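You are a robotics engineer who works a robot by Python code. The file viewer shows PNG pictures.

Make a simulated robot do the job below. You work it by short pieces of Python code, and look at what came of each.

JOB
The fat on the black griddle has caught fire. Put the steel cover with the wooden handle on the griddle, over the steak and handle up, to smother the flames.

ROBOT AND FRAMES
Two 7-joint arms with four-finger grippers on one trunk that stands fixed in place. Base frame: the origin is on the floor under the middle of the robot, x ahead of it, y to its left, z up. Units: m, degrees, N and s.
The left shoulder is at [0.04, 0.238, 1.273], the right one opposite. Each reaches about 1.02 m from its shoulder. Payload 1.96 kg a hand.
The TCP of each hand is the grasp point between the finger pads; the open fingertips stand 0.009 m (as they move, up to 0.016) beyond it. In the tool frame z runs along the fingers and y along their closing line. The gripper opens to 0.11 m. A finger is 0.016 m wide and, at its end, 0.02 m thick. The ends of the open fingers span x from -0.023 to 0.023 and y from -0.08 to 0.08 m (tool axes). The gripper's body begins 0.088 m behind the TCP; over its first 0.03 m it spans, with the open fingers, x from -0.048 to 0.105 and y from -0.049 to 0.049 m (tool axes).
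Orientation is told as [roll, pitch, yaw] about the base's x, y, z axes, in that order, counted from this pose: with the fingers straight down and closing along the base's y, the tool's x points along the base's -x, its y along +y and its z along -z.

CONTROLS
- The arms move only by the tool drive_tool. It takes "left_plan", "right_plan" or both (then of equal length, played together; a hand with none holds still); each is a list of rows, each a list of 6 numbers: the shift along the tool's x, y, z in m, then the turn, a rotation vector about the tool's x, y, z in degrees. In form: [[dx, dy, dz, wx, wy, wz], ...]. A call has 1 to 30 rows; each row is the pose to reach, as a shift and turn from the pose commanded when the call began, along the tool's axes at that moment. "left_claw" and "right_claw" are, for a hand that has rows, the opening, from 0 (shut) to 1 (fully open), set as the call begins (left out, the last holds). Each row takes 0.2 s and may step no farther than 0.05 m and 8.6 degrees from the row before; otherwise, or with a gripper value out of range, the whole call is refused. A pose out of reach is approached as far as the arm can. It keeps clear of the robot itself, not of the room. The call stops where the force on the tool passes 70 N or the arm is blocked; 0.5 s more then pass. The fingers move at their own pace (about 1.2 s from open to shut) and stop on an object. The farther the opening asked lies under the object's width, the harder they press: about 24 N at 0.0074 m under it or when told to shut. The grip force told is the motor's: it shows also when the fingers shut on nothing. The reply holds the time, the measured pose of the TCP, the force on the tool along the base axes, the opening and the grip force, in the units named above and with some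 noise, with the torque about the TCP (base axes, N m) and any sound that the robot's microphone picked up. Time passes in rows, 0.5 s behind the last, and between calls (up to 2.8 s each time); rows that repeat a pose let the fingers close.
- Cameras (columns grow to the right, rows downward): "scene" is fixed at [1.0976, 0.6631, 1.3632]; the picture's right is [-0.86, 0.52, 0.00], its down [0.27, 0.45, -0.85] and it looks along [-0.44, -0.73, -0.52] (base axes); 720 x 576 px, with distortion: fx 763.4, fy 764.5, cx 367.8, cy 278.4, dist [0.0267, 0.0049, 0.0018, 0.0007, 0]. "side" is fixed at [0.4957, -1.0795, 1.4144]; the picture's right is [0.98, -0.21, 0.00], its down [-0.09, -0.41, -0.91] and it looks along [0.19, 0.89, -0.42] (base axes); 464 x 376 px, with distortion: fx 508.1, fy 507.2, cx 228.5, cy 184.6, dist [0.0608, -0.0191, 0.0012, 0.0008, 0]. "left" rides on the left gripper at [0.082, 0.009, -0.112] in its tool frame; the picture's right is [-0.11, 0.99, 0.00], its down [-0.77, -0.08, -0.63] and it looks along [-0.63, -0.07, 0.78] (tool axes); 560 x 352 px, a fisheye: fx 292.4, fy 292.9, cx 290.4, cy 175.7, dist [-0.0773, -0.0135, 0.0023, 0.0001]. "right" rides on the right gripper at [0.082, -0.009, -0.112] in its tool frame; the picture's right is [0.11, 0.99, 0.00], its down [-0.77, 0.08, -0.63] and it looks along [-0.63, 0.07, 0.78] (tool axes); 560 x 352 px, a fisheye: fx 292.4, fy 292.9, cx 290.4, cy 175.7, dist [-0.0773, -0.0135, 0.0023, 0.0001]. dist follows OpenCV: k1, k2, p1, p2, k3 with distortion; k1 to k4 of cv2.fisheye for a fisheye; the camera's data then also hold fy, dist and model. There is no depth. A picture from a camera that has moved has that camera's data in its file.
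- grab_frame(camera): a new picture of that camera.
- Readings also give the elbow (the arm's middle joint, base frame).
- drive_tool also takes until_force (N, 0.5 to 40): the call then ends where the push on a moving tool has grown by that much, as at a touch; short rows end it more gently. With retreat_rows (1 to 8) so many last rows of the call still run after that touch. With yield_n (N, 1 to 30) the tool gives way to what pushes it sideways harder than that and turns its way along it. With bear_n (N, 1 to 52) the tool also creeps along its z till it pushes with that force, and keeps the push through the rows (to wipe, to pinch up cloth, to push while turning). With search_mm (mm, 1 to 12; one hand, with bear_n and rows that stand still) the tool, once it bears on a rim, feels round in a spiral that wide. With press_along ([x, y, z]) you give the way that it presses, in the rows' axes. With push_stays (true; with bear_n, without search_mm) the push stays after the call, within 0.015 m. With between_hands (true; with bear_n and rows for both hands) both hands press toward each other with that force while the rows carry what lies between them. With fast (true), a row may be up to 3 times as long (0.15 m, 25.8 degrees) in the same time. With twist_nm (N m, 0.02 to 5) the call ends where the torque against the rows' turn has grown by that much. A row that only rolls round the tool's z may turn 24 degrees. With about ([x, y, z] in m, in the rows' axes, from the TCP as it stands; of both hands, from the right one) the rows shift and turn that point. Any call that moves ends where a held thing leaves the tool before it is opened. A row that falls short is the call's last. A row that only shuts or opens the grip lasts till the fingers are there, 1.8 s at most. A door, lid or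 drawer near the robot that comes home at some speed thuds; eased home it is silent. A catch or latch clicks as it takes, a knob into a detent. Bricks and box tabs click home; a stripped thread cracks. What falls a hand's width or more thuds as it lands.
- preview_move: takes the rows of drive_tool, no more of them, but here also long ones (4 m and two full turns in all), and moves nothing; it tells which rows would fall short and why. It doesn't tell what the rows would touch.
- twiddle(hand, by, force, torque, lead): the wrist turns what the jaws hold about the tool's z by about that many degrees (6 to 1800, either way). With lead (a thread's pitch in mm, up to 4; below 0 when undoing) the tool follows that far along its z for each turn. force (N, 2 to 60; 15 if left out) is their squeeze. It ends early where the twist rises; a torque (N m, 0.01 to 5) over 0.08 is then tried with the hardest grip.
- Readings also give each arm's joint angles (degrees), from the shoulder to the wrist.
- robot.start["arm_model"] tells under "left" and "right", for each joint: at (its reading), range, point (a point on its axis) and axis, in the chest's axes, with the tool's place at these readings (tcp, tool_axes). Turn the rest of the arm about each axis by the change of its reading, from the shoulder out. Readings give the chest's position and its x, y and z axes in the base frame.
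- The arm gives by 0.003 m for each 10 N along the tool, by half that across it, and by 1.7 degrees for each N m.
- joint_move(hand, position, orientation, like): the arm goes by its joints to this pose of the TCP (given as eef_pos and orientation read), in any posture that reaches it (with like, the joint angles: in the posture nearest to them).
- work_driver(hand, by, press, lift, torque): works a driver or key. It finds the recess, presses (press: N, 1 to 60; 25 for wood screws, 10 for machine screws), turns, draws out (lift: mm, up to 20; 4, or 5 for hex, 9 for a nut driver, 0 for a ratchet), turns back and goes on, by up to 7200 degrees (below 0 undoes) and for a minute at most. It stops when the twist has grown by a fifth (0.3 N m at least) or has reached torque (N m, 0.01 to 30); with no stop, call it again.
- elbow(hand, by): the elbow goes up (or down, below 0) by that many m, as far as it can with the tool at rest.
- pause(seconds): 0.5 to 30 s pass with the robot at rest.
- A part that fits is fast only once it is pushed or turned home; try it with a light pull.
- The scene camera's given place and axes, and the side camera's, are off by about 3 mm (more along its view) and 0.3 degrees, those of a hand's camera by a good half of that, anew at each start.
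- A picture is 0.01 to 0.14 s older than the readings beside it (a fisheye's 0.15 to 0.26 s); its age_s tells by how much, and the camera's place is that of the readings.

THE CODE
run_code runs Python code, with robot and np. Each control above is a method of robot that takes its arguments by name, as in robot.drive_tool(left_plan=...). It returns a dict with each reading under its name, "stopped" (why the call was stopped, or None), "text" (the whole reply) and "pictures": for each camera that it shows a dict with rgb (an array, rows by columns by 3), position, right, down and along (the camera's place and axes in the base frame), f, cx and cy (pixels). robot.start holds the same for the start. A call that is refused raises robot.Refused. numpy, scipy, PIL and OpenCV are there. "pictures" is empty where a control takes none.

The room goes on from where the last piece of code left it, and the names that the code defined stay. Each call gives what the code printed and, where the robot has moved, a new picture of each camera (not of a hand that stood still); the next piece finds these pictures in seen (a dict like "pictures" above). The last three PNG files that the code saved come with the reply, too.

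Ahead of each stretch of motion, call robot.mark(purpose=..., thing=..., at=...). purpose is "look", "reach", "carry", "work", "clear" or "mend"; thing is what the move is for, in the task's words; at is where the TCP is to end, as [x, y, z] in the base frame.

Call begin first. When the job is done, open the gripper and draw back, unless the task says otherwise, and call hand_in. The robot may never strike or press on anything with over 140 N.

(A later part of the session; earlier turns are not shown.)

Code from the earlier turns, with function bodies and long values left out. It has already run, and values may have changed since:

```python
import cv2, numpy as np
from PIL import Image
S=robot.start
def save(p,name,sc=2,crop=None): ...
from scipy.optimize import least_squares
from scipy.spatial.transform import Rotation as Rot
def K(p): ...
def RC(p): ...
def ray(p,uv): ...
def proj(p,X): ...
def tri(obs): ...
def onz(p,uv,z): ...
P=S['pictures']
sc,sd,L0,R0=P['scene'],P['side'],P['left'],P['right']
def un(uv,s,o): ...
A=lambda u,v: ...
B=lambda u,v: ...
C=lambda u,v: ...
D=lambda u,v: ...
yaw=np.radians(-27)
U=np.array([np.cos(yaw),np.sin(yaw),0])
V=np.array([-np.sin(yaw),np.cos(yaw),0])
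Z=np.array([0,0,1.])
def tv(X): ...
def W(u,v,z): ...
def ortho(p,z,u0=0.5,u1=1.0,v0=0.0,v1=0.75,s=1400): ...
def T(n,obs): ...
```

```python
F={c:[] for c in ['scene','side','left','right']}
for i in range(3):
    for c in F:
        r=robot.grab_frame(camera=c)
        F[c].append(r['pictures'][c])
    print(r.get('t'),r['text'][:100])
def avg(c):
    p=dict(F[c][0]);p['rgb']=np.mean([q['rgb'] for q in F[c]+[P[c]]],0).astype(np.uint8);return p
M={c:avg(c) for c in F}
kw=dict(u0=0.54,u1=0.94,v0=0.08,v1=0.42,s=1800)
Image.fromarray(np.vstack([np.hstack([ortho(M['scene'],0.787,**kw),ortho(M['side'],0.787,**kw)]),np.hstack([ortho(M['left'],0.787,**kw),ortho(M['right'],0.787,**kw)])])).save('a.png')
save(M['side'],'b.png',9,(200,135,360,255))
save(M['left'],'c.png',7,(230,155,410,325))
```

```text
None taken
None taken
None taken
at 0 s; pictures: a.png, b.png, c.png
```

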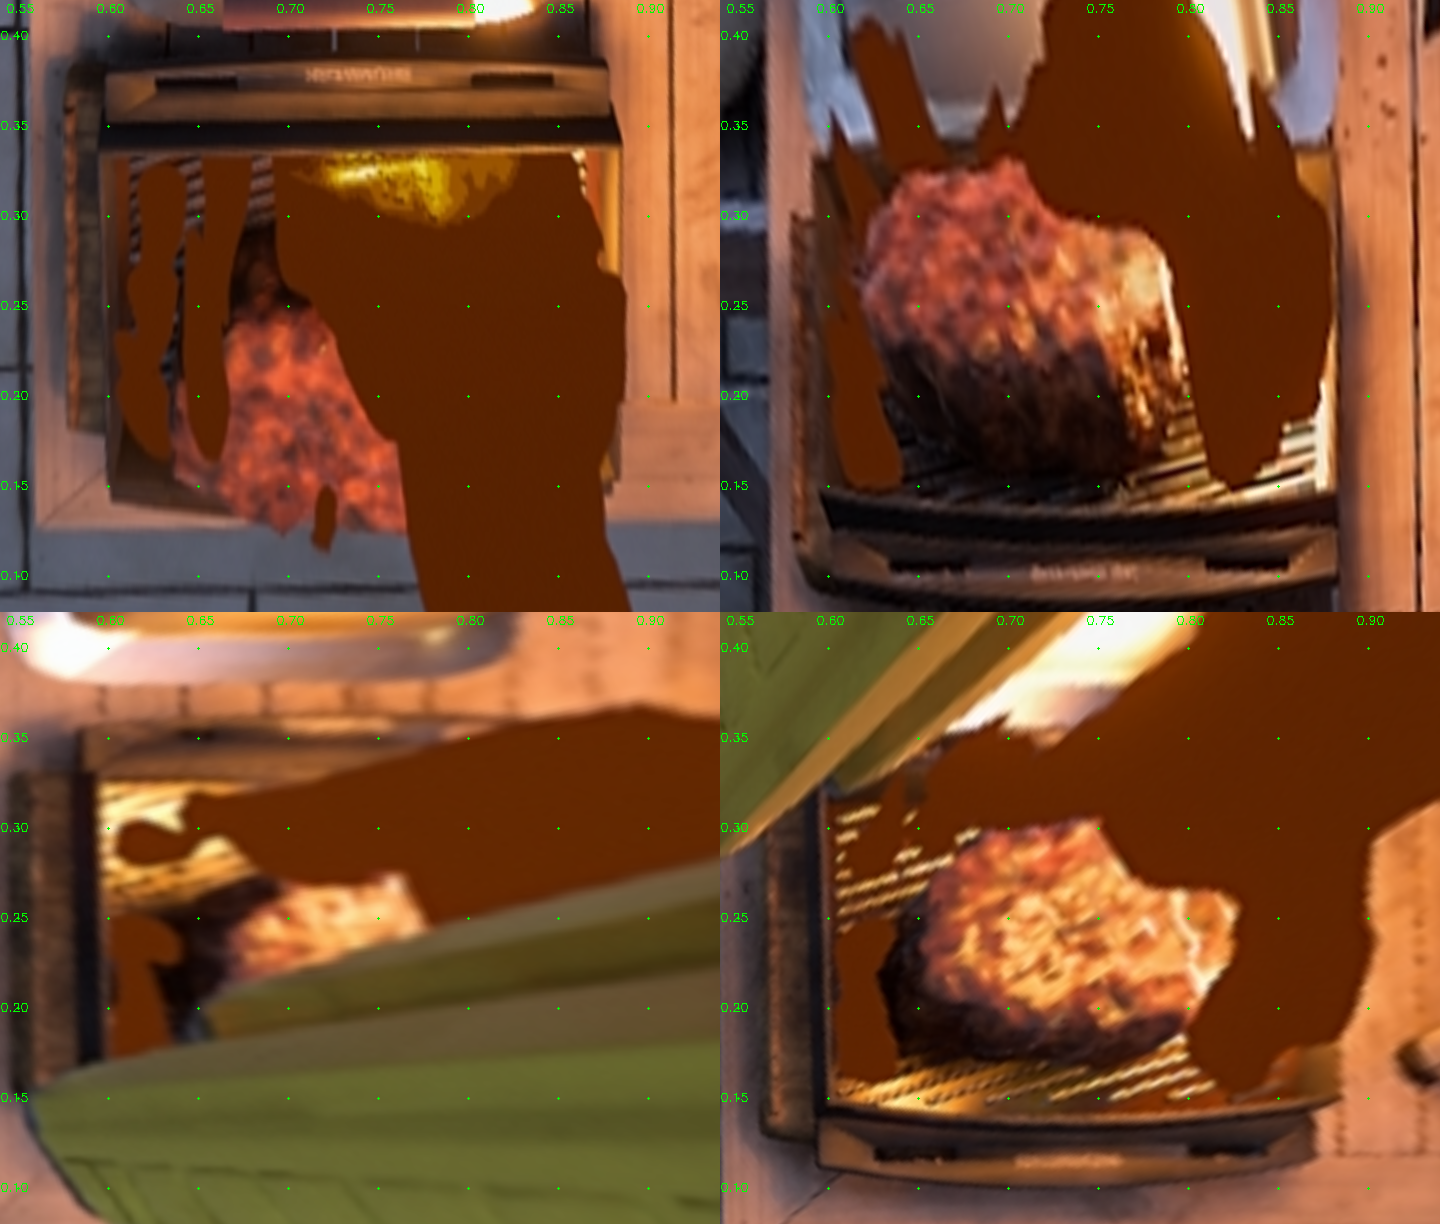

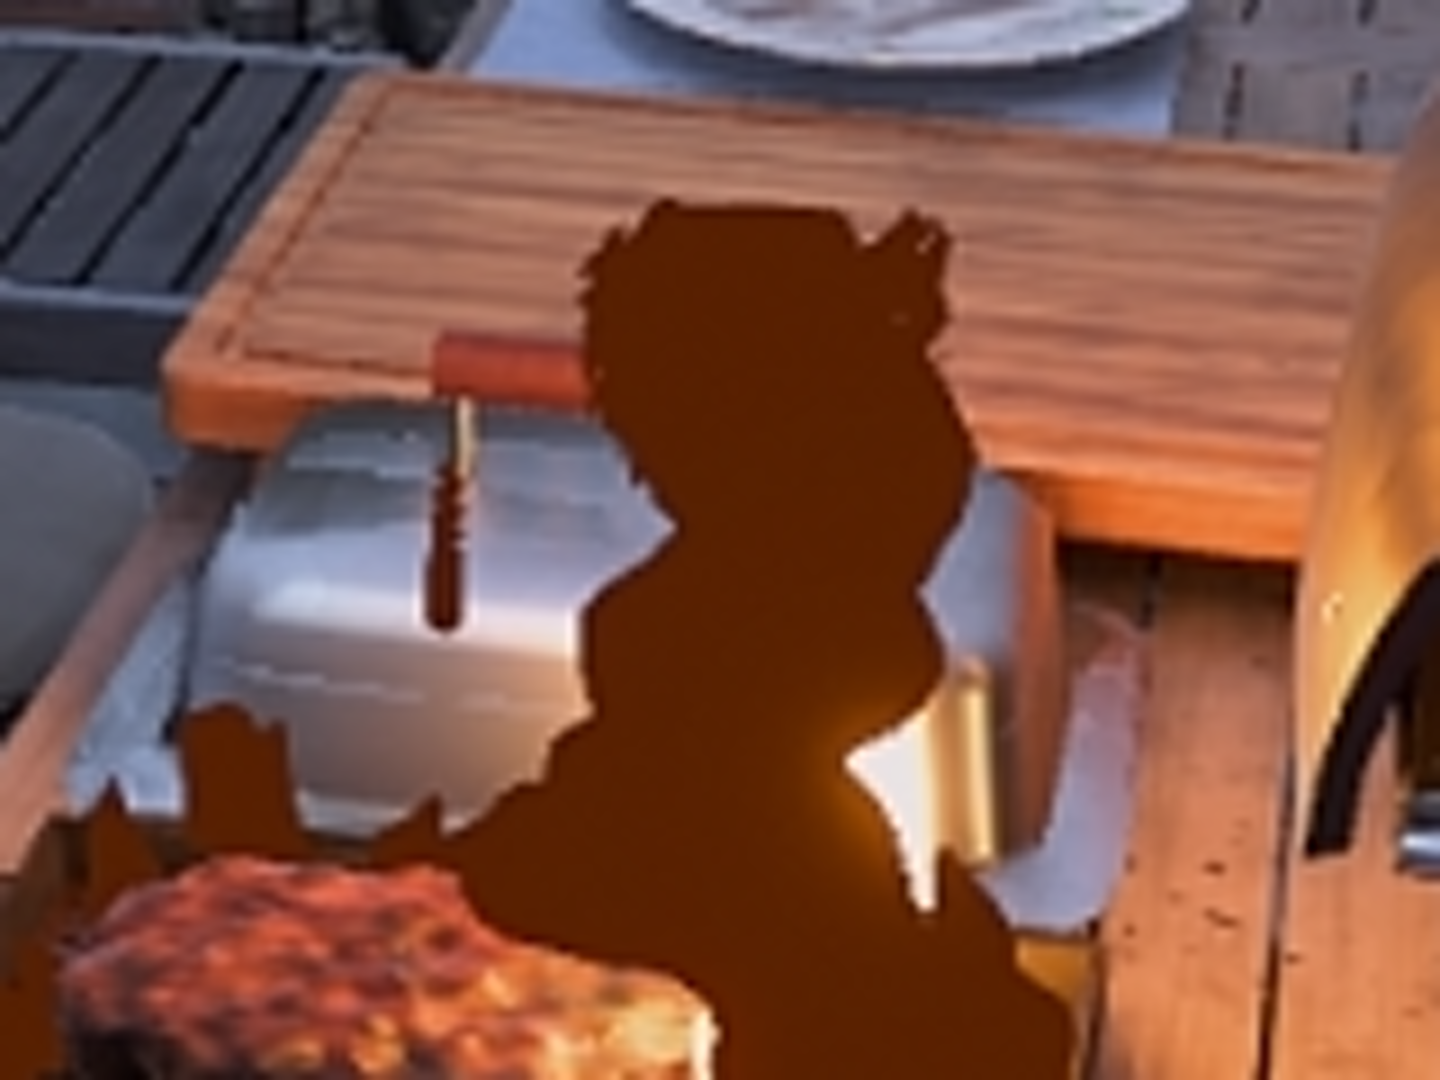

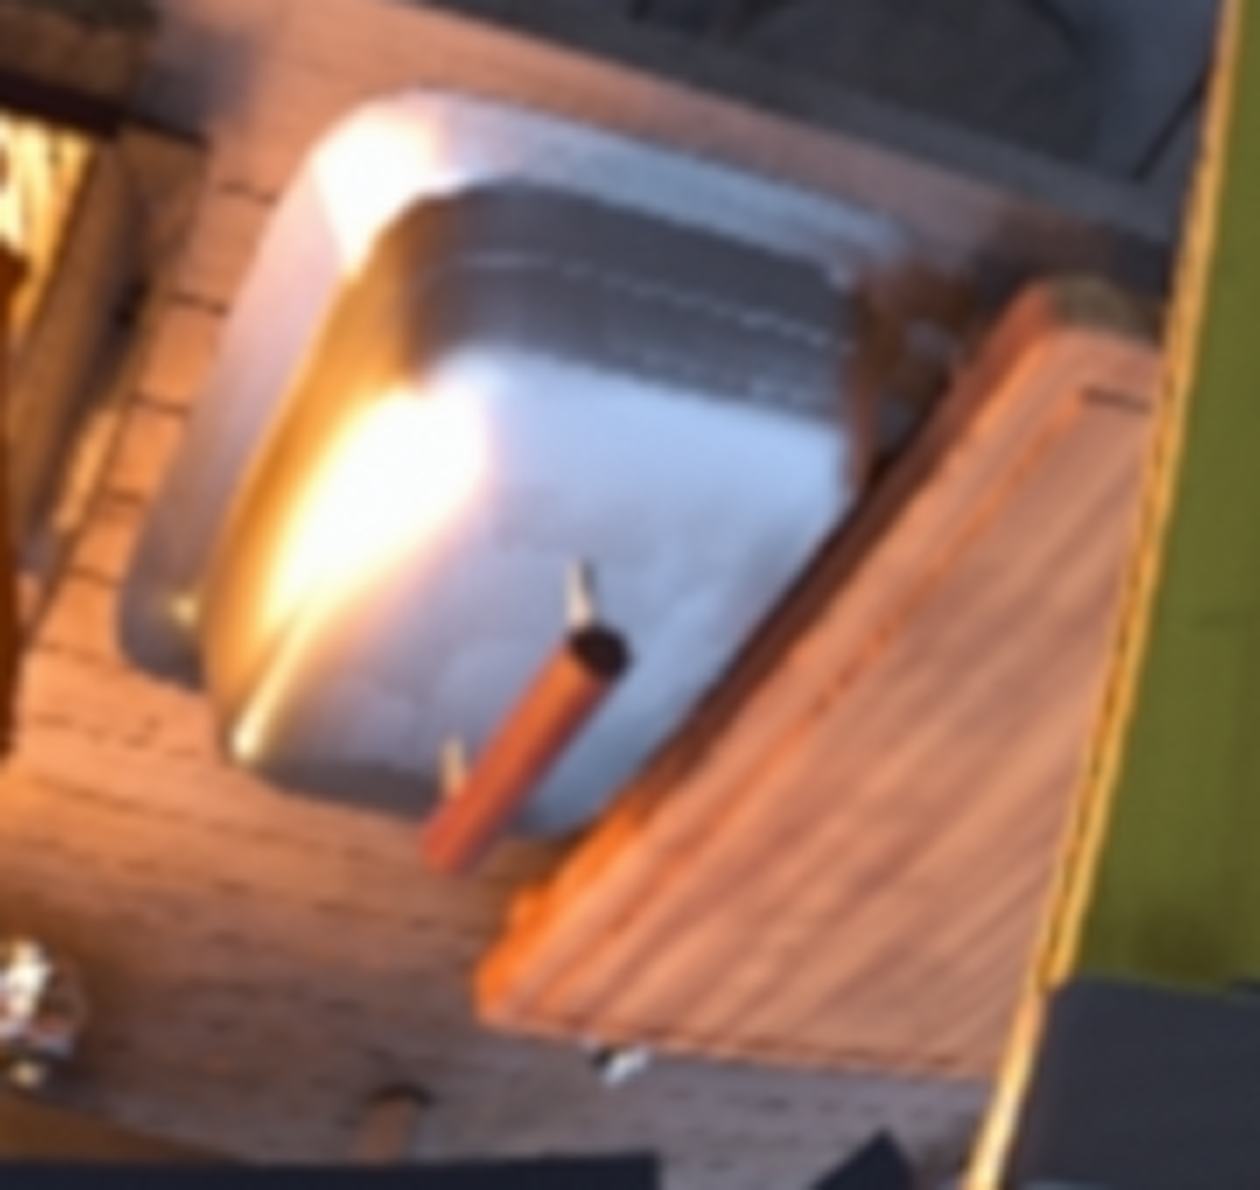

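```python
from scipy.spatial.transform import Slerp
R_DOWN=np.diag([-1.,1,-1])
def Rori(o): return Rot.from_euler('xyz',o,degrees=True).as_matrix()@R_DOWN
def Rtool(t,dyaw=0,roll=0):
    t=np.radians(t);z=np.sin(t)*U-np.cos(t)*Z;R=np.stack([np.cross(V,z),V,z],1)
    return Rot.from_rotvec(np.radians(dyaw)*Z).as_matrix()@Rot.from_rotvec(np.radians(roll)*U).as_matrix()@R
cmd={'p':np.array([0.4246,0.139,1.1048]),'R':R_DOWN.copy()}
def rows(poses,c=None):
    c=c or cmd
    return [list(map(float,np.r_[c['R'].T@(p-c['p']),Rot.from_matrix(c['R'].T@R).as_rotvec(degrees=True)])) for p,R in poses]
H=W(0.7262,0.5045,0.8595);G=W(0.740,0.238,0.90)
for t in (20,25,30,35,40):
    R=Rtool(t)
    ps=[(H-0.08*R[:,2],R),(H+0.006*R[:,2],R),(H+W(0,-0.03,0.10),R),(G+0.06*Z,R),(G,R),(G-0.1*R[:,2],R)]
    print(t,robot.preview_move(left_plan=rows(ps))['text'])
T('steak top pt',[(sd,B(550,510)),(R0,D(608,738))])
T('steak corner',[(sd,B(693,585)),(R0,D(425,797))])
```

```text
20 left hand would fall short: row 1, 2, 3, 4 (row 1: joint 7 at its end (1 is at the shoulder); short by 0.073 m and 5.0 degrees; another posture of the arm reaches the last pose)
25 left hand would fall short: row 1, 2, 3, 4 (row 1: joint 7 at its end (1 is at the shoulder); short by 0.039 m and 3.0 degrees; another posture of the arm reaches the last pose)
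30 left hand would fall short: row 1, 2, 3 (row 1: joint 7 at its end (1 is at the shoulder); short by 0.006 m and 1.0 degrees; another posture of the arm reaches the last pose)
35 left hand would fall short: row 2, 3 (row 2: joint 7 at its end (1 is at the shoulder); short by 0.042 m and 0.0 degrees; another posture of the arm reaches the last pose)
40 left hand would fall short: row 2 (row 2: joint 7 at its end (1 is at the shoulder); short by 0.008 m and 0.0 degrees; another posture of the arm reaches the last pose)
steak top pt [ 0.7657 -0.0789  0.8186] [0.7181 0.2773 0.8186] [array([ 0.2, -0.3]), array([-0.2, -0.5])]
steak corner [ 0.8132 -0.1518  0.8166] [0.7935 0.2339 0.8166] [array([ 0.5, -0.8]), array([-0.3, -1.1])]
at 0 s; pictures: scene, side
```

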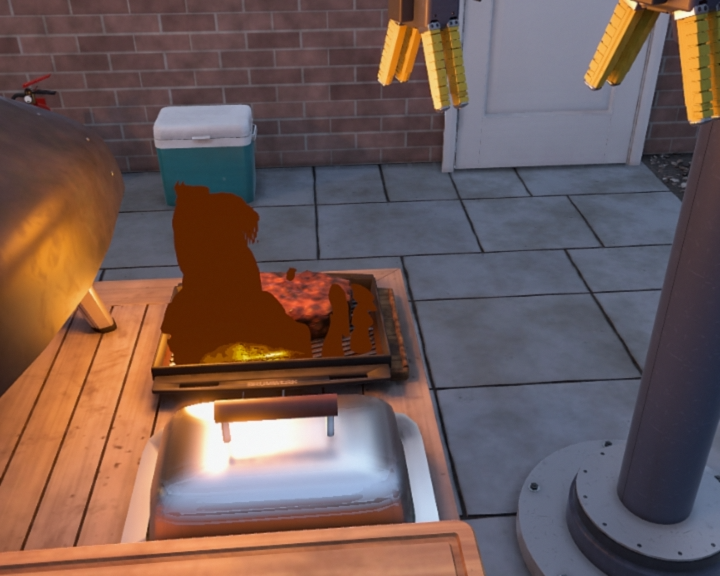

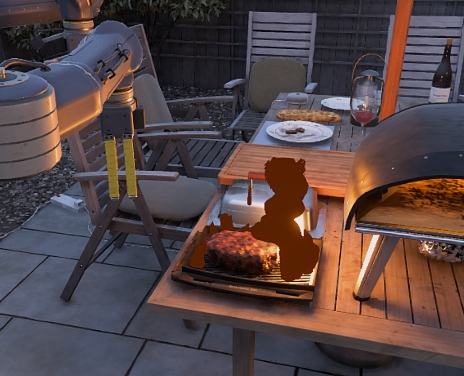

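```python
AM=S['arm_model']['left'];CH=np.array(S['chest position'])
def fk(q,am=AM,full=False):
    R=np.eye(3);t=np.zeros(3);pts=[]
    for i in range(7):
        a=np.array(am['axis'][i]);a=a/np.linalg.norm(a);p=np.array(am['point'][i])
        pts.append(R@p+t+CH)
        Ri=Rot.from_rotvec(a*np.radians(q[i]-am['at'][i])).as_matrix()
        t=t+R@(p-Ri@p);R=R@Ri
    out=(R@np.array(am['tcp'])+t+CH,R@np.array(am['tool_axes']).T)
    return out+(np.array(pts),) if full else out
rg=np.array(AM['range'])
def ik(p,R,q0,w=2e-5):
    q0=np.array(q0,float)
    def f(q):
        a,b=fk(q);return np.r_[a-p,0.3*Rot.from_matrix(b@R.T).as_rotvec(),w*(q-q0)]
    s=least_squares(f,np.clip(q0,rg[:,0]+.1,rg[:,1]-.1),bounds=(rg[:,0],rg[:,1]));return s.x,np.linalg.norm(s.fun[:6])
def line(a,b,n,ease=True):
    sl=Slerp([0,1],Rot.from_matrix([a[1],b[1]]));o=[]
    for i in range(1,n+1):
        s=i/n
        if ease: s=(1-np.cos(np.pi*s))/2
        o.append((a[0]+(b[0]-a[0])*s,sl(min(s,1)).as_matrix()))
    return o
FL=np.diag([-1.,-1,1])
for flip in (0,1):
  for t in ((40,43,46,50) if not flip else (25,30,35,40)):
    R=Rtool(t)@(FL if flip else np.eye(3))
    ps=[(H-0.08*R[:,2],R),(H+0.006*R[:,2],R),(H+W(0,-0.03,0.10),R),(G+0.06*Z,R),(G,R),(G-0.1*R[:,2],R)]
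    print(flip,t,robot.preview_move(left_plan=rows(ps))['text'])
    q=np.array(AM['at']);prev=(cmd['p'],cmd['R'])
    for k,ps_ in enumerate(ps):
        for pp in line(prev,ps_,8 if k==0 else 2,False): q,e=ik(*pp,q)
        prev=ps_
        if k in(1,2,4): print('   ',k,q.round(0),round(e,4),fk(q,full=True)[2][3].round(2))
```

```text
0 40 left hand would fall short: row 2 (row 2: joint 7 at its end (1 is at the shoulder); short by 0.008 m and 0.0 degrees; another posture of the arm reaches the last pose)
    1 [  81.   14. -120.   48.  -90.   24. -172.] 0.0054 [0.47 0.32 1.19]
    2 [  93.   16. -124.   62.  -96.   29. -160.] 0.0 [0.47 0.33 1.28]
    4 [  89.   -2. -124.   67. -131.   39. -120.] 0.0 [0.48 0.2  1.25]
0 43 every row is in reach
    1 [  79.   15. -114.   48.  -97.   24. -172.] 0.0003 [0.46 0.33 1.17]
    2 [  90.   19. -117.   64. -109.   30. -154.] 0.0 [0.47 0.35 1.26]
    4 [  84.    2. -115.   68. -143.   44. -121.] 0.0 [0.48 0.22 1.21]
0 46 every row is in reach
    1 [  72.   18.  -96.   50. -115.   28. -172.] 0.0 [0.45 0.34 1.13]
    2 [  81.   22.  -97.   66. -126.   39. -159.] 0.0 [0.45 0.38 1.2 ]
    4 [  75.    5.  -99.   70. -157.   53. -132.] 0.0 [0.47 0.24 1.15]
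0 50 left hand would fall short: row 6 (row 6: joint 5 at its end (1 is at the shoulder); short by 0.012 m and 0.0 degrees; another posture of the arm reaches the last pose)
    1 [  66.   19.  -85.   52. -126.   29. -172.] 0.0 [0.43 0.35 1.1 ]
    2 [  74.   24.  -85.   68. -137.   42. -161.] 0.0 [0.44 0.39 1.16]
    4 [  73.    6.  -97.   72. -164.   52. -127.] 0.0 [0.46 0.25 1.14]
1 25 every row is in reach
    1 [  68.    0.  -44.   20. -151.   69.  -35.] 0.0 [0.46 0.22 1.13]
    2 [  69.    8.  -51.   45. -156.   88.  -25.] 0.0 [0.46 0.27 1.14]
    4 [  64.   -6.  -62.   52. -164.   86.   -1.] 0.0 [0.44 0.16 1.09]
1 30 every row is in reach
    1 [  63.    5.  -42.   33. -154.   68.  -30.] 0.0 [0.44 0.25 1.09]
    2 [  66.    9.  -47.   52. -158.   85.  -23.] 0.0 [0.45 0.29 1.11]
    4 [  63.   -3.  -65.   58. -164.   81.    4.] 0.0 [0.44 0.19 1.08]
1 35 every row is in reach
    1 [  59.    7.  -40.   40. -156.   65.  -28.] 0.0 [0.43 0.27 1.07]
    2 [  62.   11.  -44.   57. -160.   81.  -21.] 0.0 [0.44 0.3  1.09]
    4 [  62.   -0.  -68.   63. -164.   76.   11.] 0.0 [0.44 0.21 1.08]
1 40 every row is in reach
    1 [  55.    8.  -37.   45. -156.   62.  -27.] 0.0 [0.42 0.28 1.04]
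    2 [  59.   12.  -41.   62. -162.   77.  -19.] 0.0 [0.43 0.31 1.07]
    4 [  63.    2.  -73.   67. -164.   70.   19.] 0.0 [0.44 0.22 1.08]
at 0 s; pictures: scene, side
```

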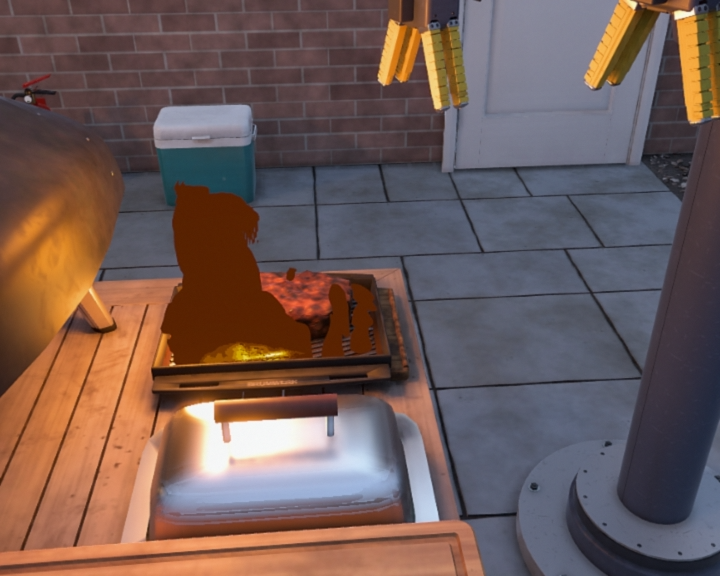

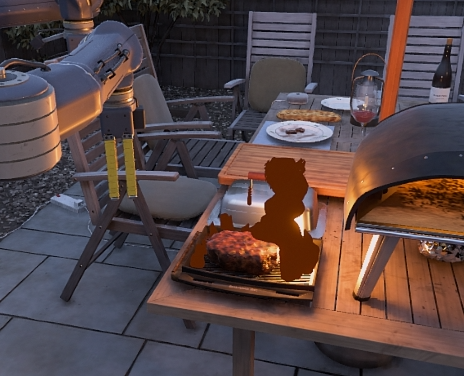

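```python
def trap(n,r=3):
    w=np.minimum(1,np.minimum(np.arange(1,n+1),np.arange(n,0,-1))/(r+1));return np.cumsum(w)/w.sum()
def seg(a,b,n,r=3):
    sl=Slerp([0,1],Rot.from_matrix([a[1],b[1]]))
    return [(a[0]+(b[0]-a[0])*s,sl(min(s,1)).as_matrix()) for s in trap(n,r)]
def go(poses,**kw):
    r=robot.drive_tool(left_plan=rows(poses),**kw)
    if r['stopped'] is None: cmd['p'],cmd['R']=poses[-1][0].copy(),poses[-1][1].copy()
    else: cmd['p'],cmd['R']=np.array(r['left_eef_pos']),Rori(r['left_orientation'])
    print(r['text']);print('tv',tv(r['left_eef_pos']),'cmd',tv(poses[-1][0]),'rot err',Rot.from_matrix(Rori(r['left_orientation'])@poses[-1][1].T).as_rotvec(degrees=True).round(2))
    return r
RG=Rtool(30)@FL
pre=H-0.08*RG[:,2]
ps=seg((cmd['p'],cmd['R']),(pre,RG),22)
pv=robot.preview_move(left_plan=rows(ps))['text'];print(pv)
if 'every row' in pv:
    robot.mark(purpose='reach',thing='wooden handle of the steel cover',at=list(map(float,H+0.005*RG[:,2])))
    r1=go(ps,left_claw=0.6)
```

```text
every row is in reach
t: 4.9
left_eef_pos: [0.8395, 0.1383, 0.9283]
left_orientation: [0.2, 29.8, 153.3]
left_ft_force: [0.1, -0.6, 0.3]
left_torque: [0.01, 0.06, 0.01]
left_width: 0.0673
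left_gripper_force: 2.7
left_joint angles: [65.8, 19.0, -60.7, 59.7, -145.6, 77.3, -14.5]
left_elbow: [0.4383, 0.3569, 1.1144]
right_eef_pos: [0.4898, -0.197, 1.0317]
right_orientation: [0.0, 0.0, 0.1]
right_ft_force: [-0.1, -0.7, -0.1]
right_torque: [-0.02, 0.0, 0.0]
right_width: 0.1101
right_gripper_force: 0.2
right_joint angles: [85.2, 44.3, -85.8, 121.2, -129.6, 113.1, -140.3]
right_elbow: [0.3813, -0.5229, 1.246]
left joints allow a turn about the tool's z of: [170.0, -200.0]
chest position: [-0.0005, 0.0003, 1.2724]
chest axes: [[1.0, 0.0, 0.0], [0.0, 1.0, 0.0001], [0.0, -0.0001, 1.0]]
tv [0.6852 0.5044 0.9283] cmd [0.6862 0.5045 0.9288] rot err [-0.06  0.26  0.2 ]
at 5 s; pictures: scene, left, side
```

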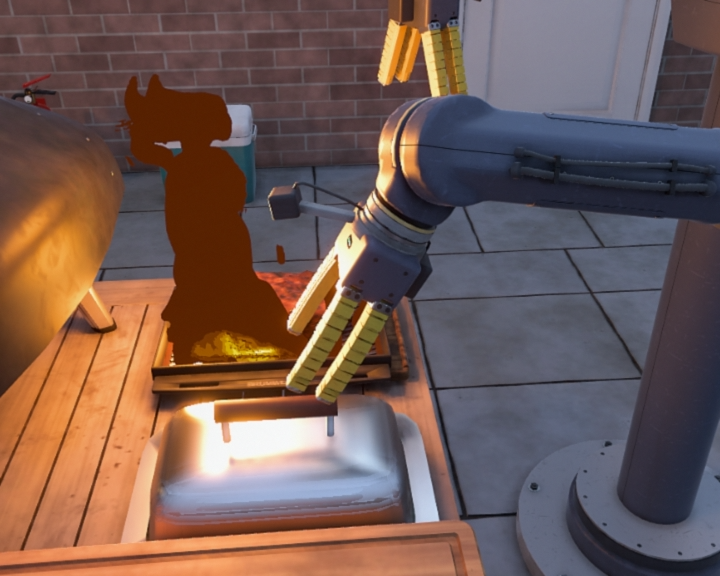

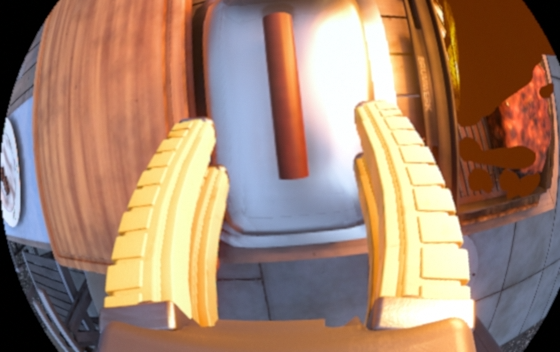

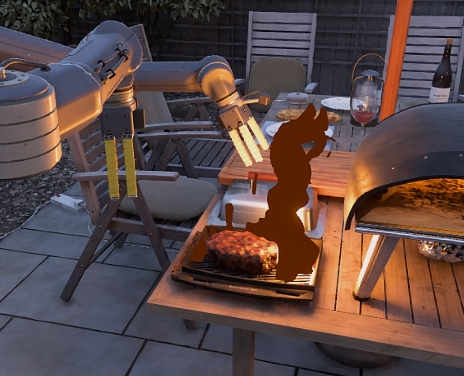

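```python
L1=seen['left'];print(tv(L1['position']))
save(L1,'a.png',3,(100,0,560,300))
kw=dict(u0=0.52,u1=0.92,v0=0.10,v1=0.68,s=1800)
Image.fromarray(np.hstack([ortho(L1,0.749,**kw),ortho(L1,0.8595,**kw)])).save('b.png')
Image.fromarray(np.hstack([ortho(L1,0.772,**kw),ortho(L1,0.787,**kw)])).save('c.png')
```

```text
[0.7022 0.4963 1.0661]
at 5 s; pictures: a.png, b.png, c.png
```

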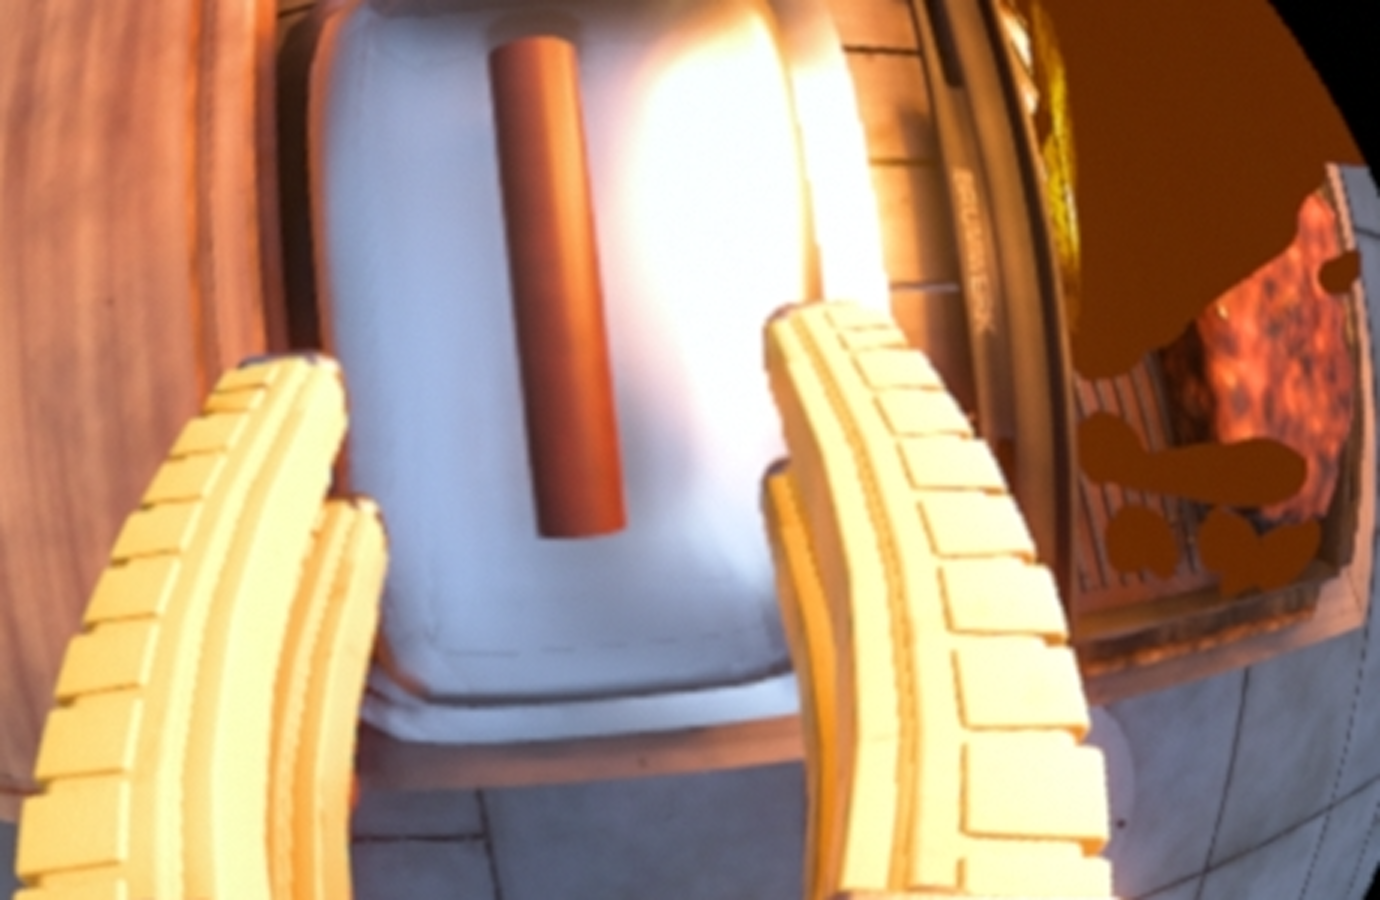

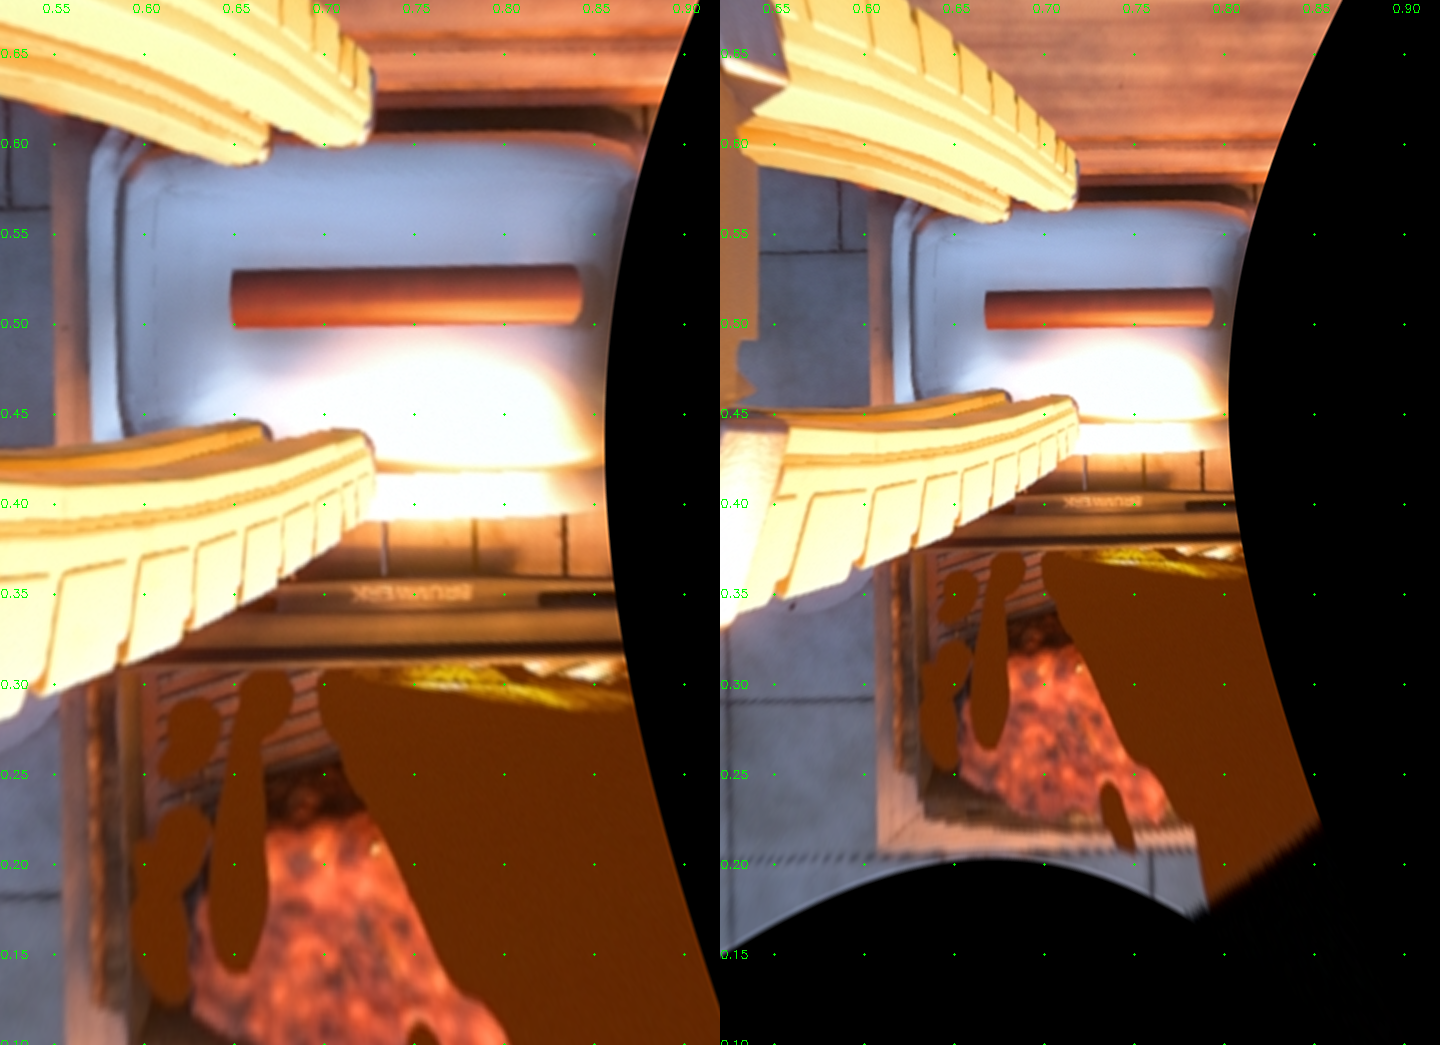

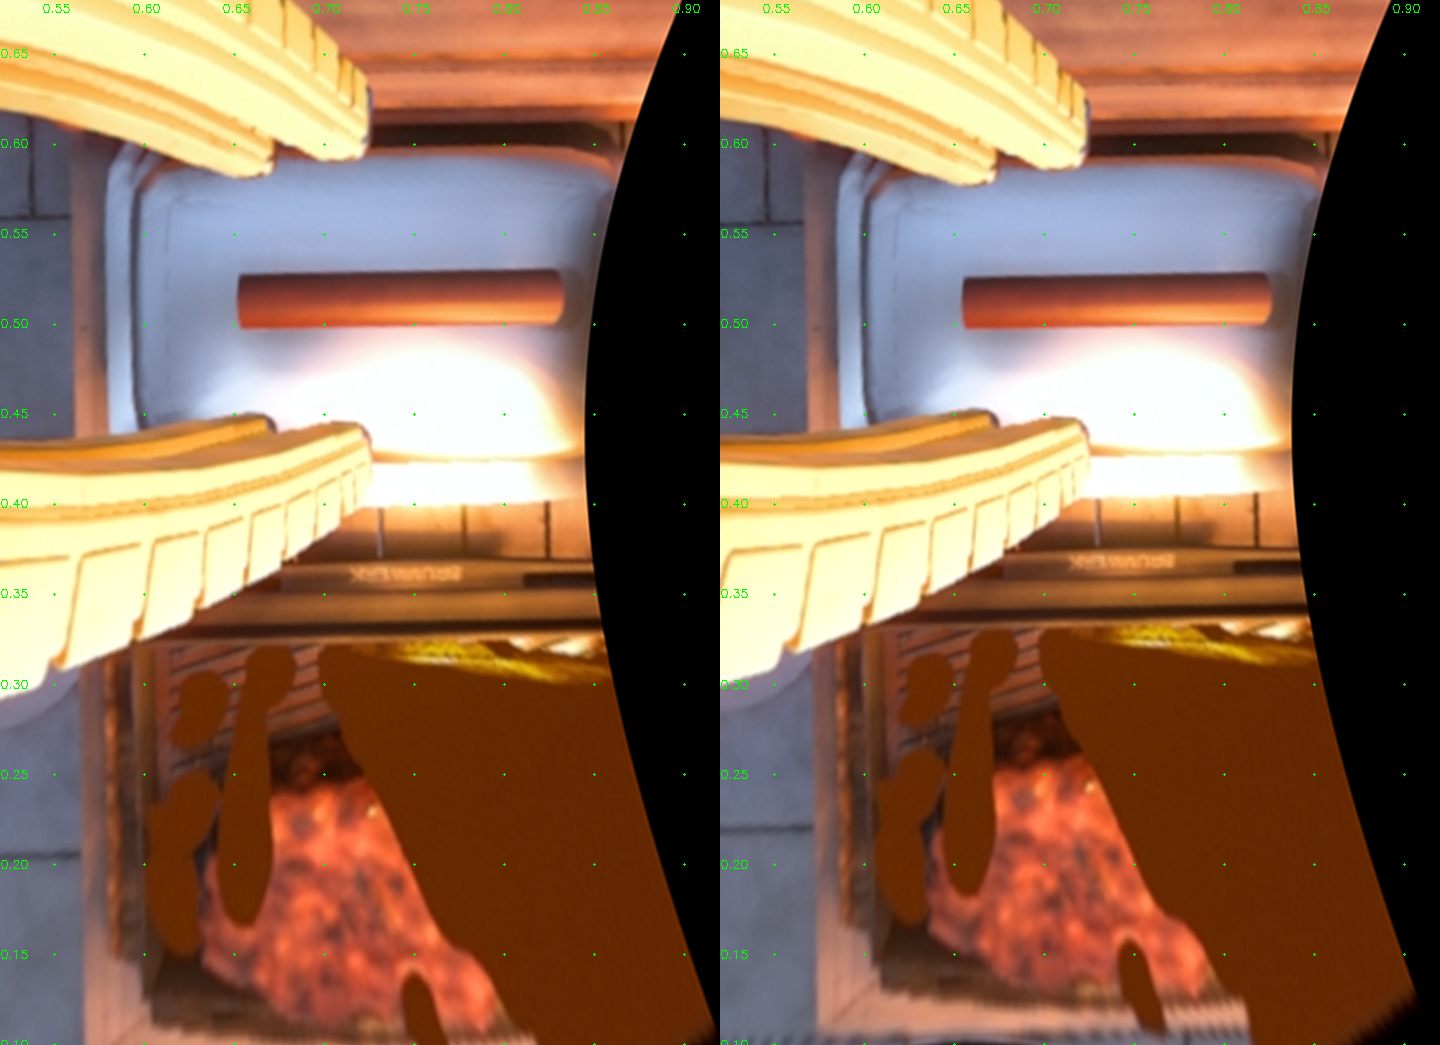

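```python
H=W(0.728,0.506,0.8595)
gp=H+0.007*RG[:,2]
robot.mark(purpose='reach',thing='wooden handle of the steel cover',at=list(map(float,gp)))
r2=go(seg((cmd['p'],cmd['R']),(gp,RG),6,2))
if r2['stopped'] is None and np.linalg.norm(r2['left_ft_force'])<4:
    r3=go([(gp,RG)],left_claw=0.0)
```

```text
t: 6.6
left_eef_pos: [0.8819, 0.1186, 0.854]
left_orientation: [0.2, 29.9, 153.1]
left_ft_force: [-0.3, -0.3, 0.7]
left_torque: [0.02, -0.02, -0.02]
left_width: 0.0673
left_gripper_force: 3.0
left_joint angles: [66.2, 6.1, -57.3, 30.2, -139.2, 63.0, -26.3]
left_elbow: [0.4545, 0.2576, 1.1122]
right_eef_pos: [0.4897, -0.1969, 1.0318]
right_orientation: [0.0, 0.0, 0.1]
right_ft_force: [0.5, 0.0, -0.3]
right_torque: [0.0, 0.02, 0.01]
right_width: 0.1101
right_gripper_force: 0.2
right_joint angles: [85.2, 44.3, -85.8, 121.2, -129.6, 113.1, -140.3]
right_elbow: [0.3813, -0.5229, 1.246]
left joints allow a turn about the tool's z of: [150.0, -200.0]
chest position: [-0.0005, 0.0005, 1.2724]
chest axes: [[1.0, 0.0, 0.0], [0.0, 1.0, 0.0], [0.0, 0.0, 1.0]]
tv [0.7319 0.506  0.854 ] cmd [0.7315 0.506  0.8534] rot err [-0.11  0.17  0.  ]
t: 7.5
left_eef_pos: [0.8822, 0.1187, 0.8543]
left_orientation: [0.2, 29.9, 153.1]
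left_ft_force: [-0.9, 0.0, 0.8]
left_mean force: [-0.04, -0.13, 0.39]
left_torque: [-0.03, -0.02, -0.03]
left_width: 0.0192
left_gripper_force: 23.7
left_joint angles: [66.3, 6.1, -57.3, 30.2, -139.1, 62.9, -26.4]
left_elbow: [0.4545, 0.2576, 1.1122]
right_eef_pos: [0.4896, -0.1971, 1.0317]
right_orientation: [0.0, 0.0, 0.1]
right_ft_force: [-0.9, -0.7, 0.2]
right_mean force: [0.0, -0.47, -0.16]
right_torque: [0.02, 0.04, 0.02]
right_width: 0.1101
right_gripper_force: 0.1
right_joint angles: [85.2, 44.3, -85.8, 121.2, -129.6, 113.0, -140.3]
right_elbow: [0.3813, -0.5229, 1.246]
left joints allow a turn about the tool's z of: [150.0, -200.0]
chest position: [-0.0006, 0.0004, 1.2724]
chest axes: [[1.0, -0.0001, 0.0001], [0.0001, 1.0, 0.0], [-0.0001, 0.0, 1.0]]
tv [0.7322 0.5063 0.8543] cmd [0.7315 0.506  0.8534] rot err [-0.11  0.17  0.  ]
at 8 s; pictures: scene, left, side
```

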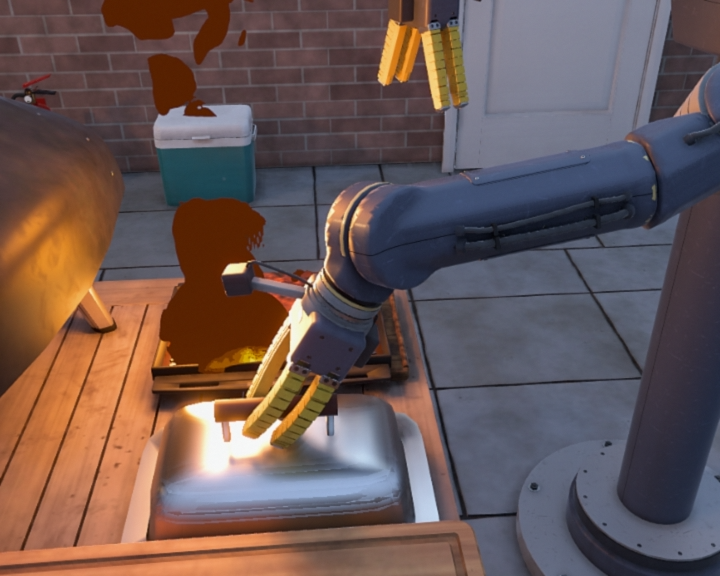

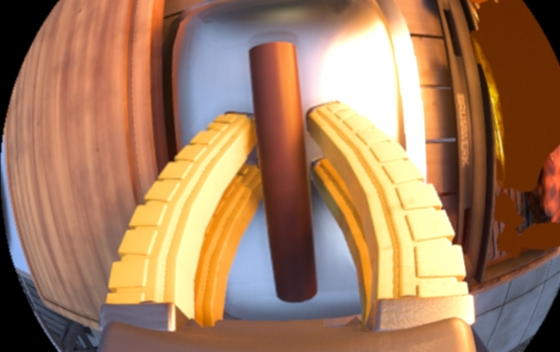

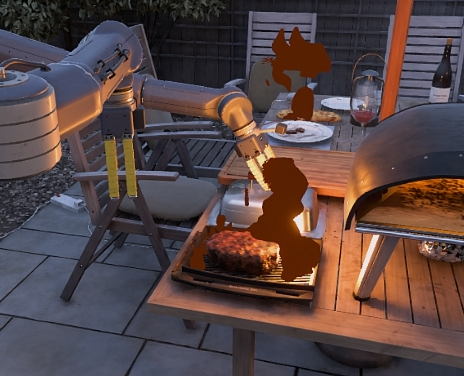

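```python
L2=robot.grab_frame(camera='left')['pictures']['left'];S2=robot.grab_frame(camera='scene')['pictures']['scene']
save(L2,'a.png',3,(120,0,480,340));save(S2,'b.png',6,(190,340,380,480))
C0=W(0.728,0.506,0.748)   # middle of the cover's rim
off=gp-C0
def cover(c,roll=0,pitch=0,dyaw=0):
    Q=(Rot.from_rotvec(np.radians(dyaw)*Z)*Rot.from_rotvec(np.radians(pitch)*V)*Rot.from_rotvec(-np.radians(roll)*U)).as_matrix()
    return (c+Q@off,Q@RG)
wp=[(0,-0.000,0.003,0),(0,-0.002,0.008,1),(0,-0.005,0.014,2.5),(0,-0.010,0.020,4),(0,-0.016,0.026,5.5),(0,-0.022,0.032,6),(0,-0.028,0.042,6),(0,-0.034,0.057,5),(0,-0.042,0.075,3),(0,-0.051,0.092,1),(0,-0.058,0.102,0)]
lift=[cover(C0+W(*w[:3]),w[3]) for w in wp]
for w in wp:
    s,c=np.sin(np.radians(w[3])),np.cos(np.radians(w[3]))
    print('board side',round(0.5085+w[1]+.117*c,3),round(.748+w[2]-.117*s,3),' griddle side',round(0.5085+w[1]-.117*c,3),round(.748+w[2]+.117*s,3))
print(robot.preview_move(left_plan=rows(lift+[cover(W(0.74,0.238,0.85)),cover(W(0.74,0.238,0.785))]))['text'])
```

```text
board side 0.626 0.751  griddle side 0.391 0.751
board side 0.623 0.754  griddle side 0.39 0.758
board side 0.62 0.757  griddle side 0.387 0.767
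board side 0.615 0.76  griddle side 0.382 0.776
board side 0.609 0.763  griddle side 0.376 0.785
board side 0.603 0.768  griddle side 0.37 0.792
board side 0.597 0.778  griddle side 0.364 0.802
board side 0.591 0.795  griddle side 0.358 0.815
board side 0.583 0.817  griddle side 0.35 0.829
board side 0.574 0.838  griddle side 0.341 0.842
board side 0.568 0.85  griddle side 0.333 0.85
every row is in reach
at 8 s; pictures: scene, side, a.png, b.png
```

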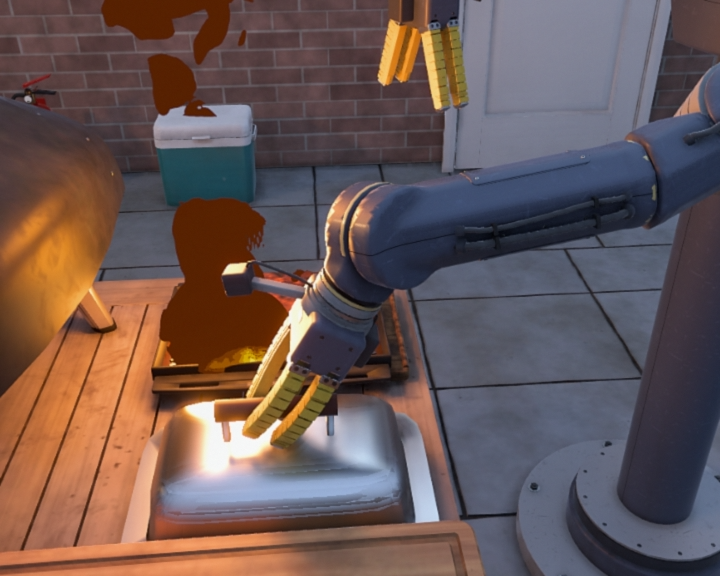

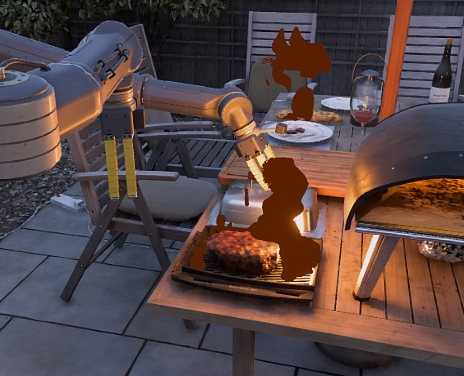

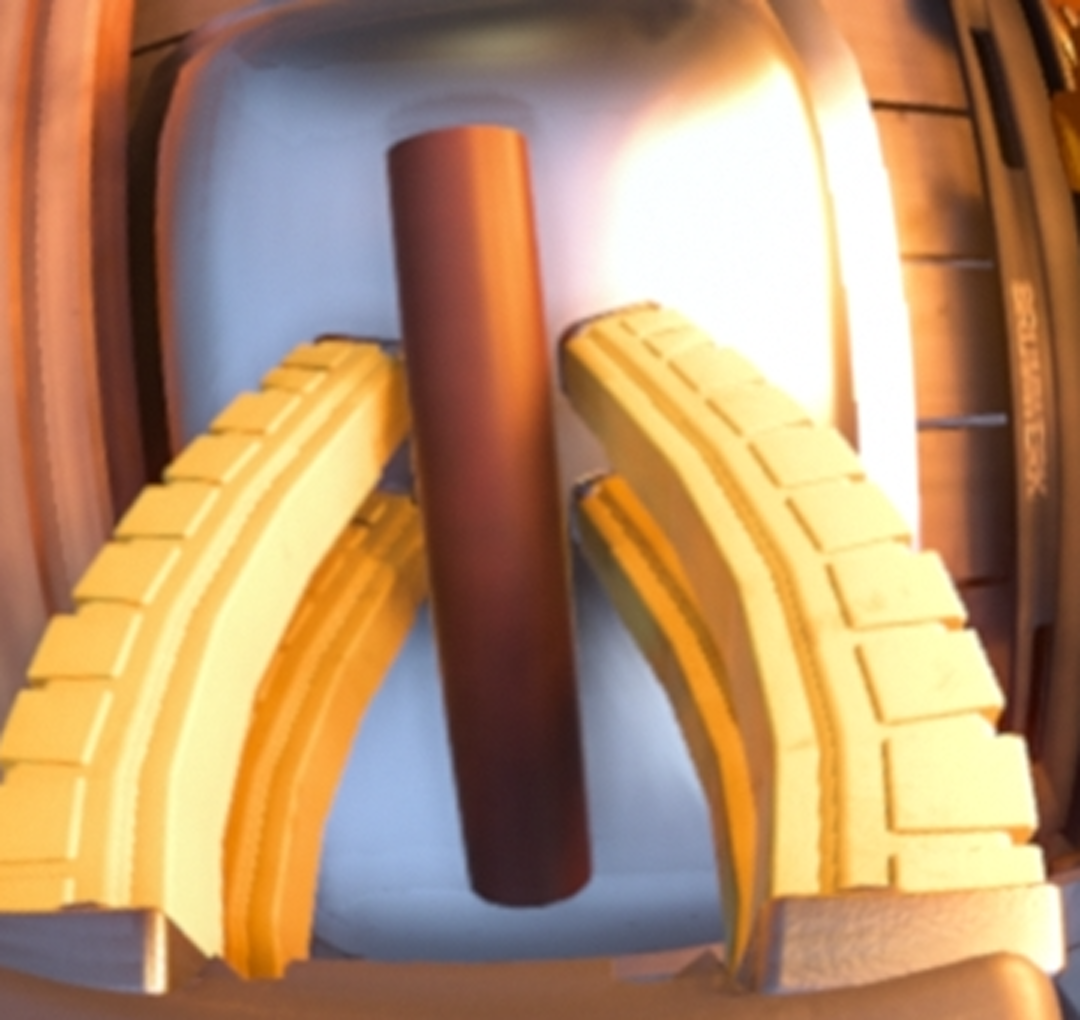

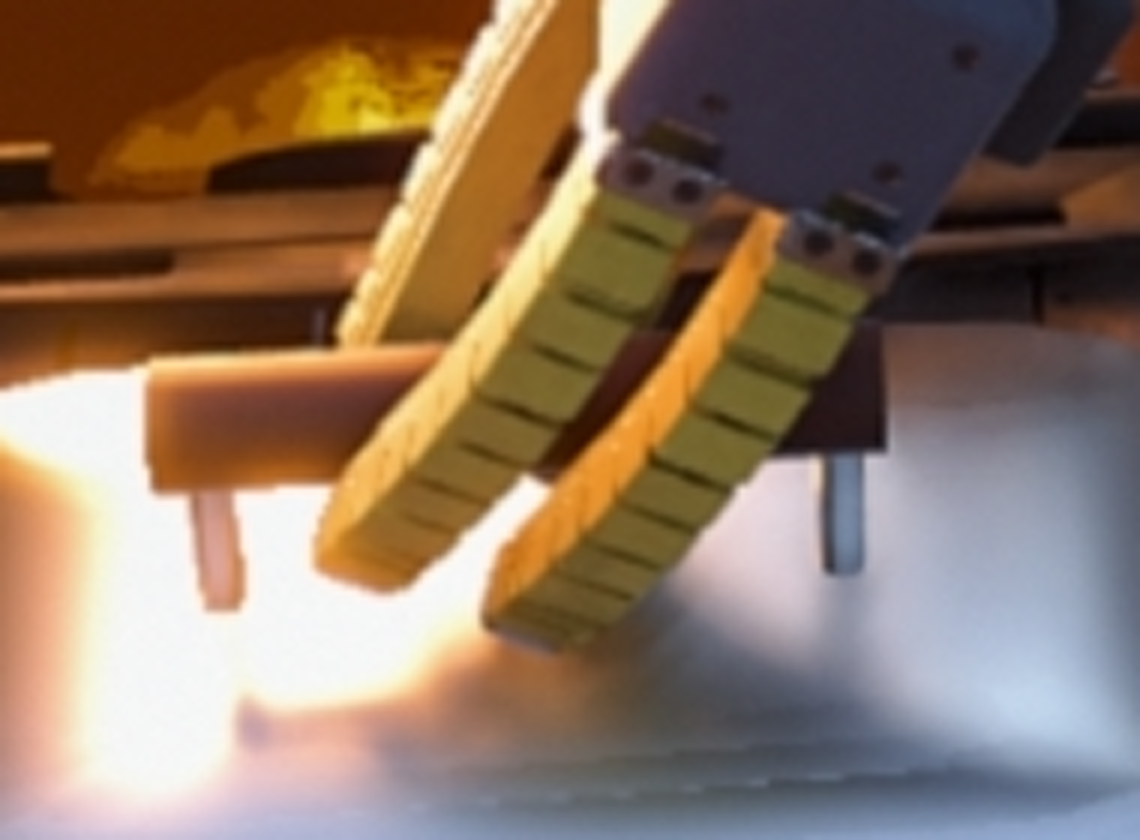

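```python
CT=W(0.740,0.238,0.787)
robot.mark(purpose='carry',thing='steel cover onto the griddle',at=list(map(float,cover(CT)[0])))
r4=go(lift)
```

```text
t: 10.1
left_eef_pos: [0.8557, 0.0686, 0.9568]
left_orientation: [0.1, 29.9, 153.1]
left_ft_force: [0.1, -0.3, -5.2]
left_torque: [0.03, 0.08, 0.01]
left_width: 0.0184
left_gripper_force: 24.4
left_joint angles: [70.9, 11.8, -65.2, 53.2, -143.9, 76.6, -11.3]
left_elbow: [0.4592, 0.2974, 1.1412]
right_eef_pos: [0.49, -0.197, 1.0316]
right_orientation: [0.0, 0.0, 0.1]
right_ft_force: [-0.3, -0.2, -0.3]
right_torque: [0.03, 0.04, 0.01]
right_width: 0.1101
right_gripper_force: 0.1
right_joint angles: [85.2, 44.3, -85.8, 121.2, -129.6, 113.0, -140.3]
right_elbow: [0.3813, -0.5229, 1.246]
left joints allow a turn about the tool's z of: [170.0, -190.0]
chest position: [-0.0002, 0.0003, 1.2724]
chest axes: [[1.0, 0.0, -0.0003], [0.0, 1.0, 0.0001], [0.0003, -0.0001, 1.0]]
tv [0.7313 0.4496 0.9568] cmd [0.7315 0.448  0.9554] rot err [-0.03  0.13  0.05]
at 10 s; pictures: scene, left, side
```

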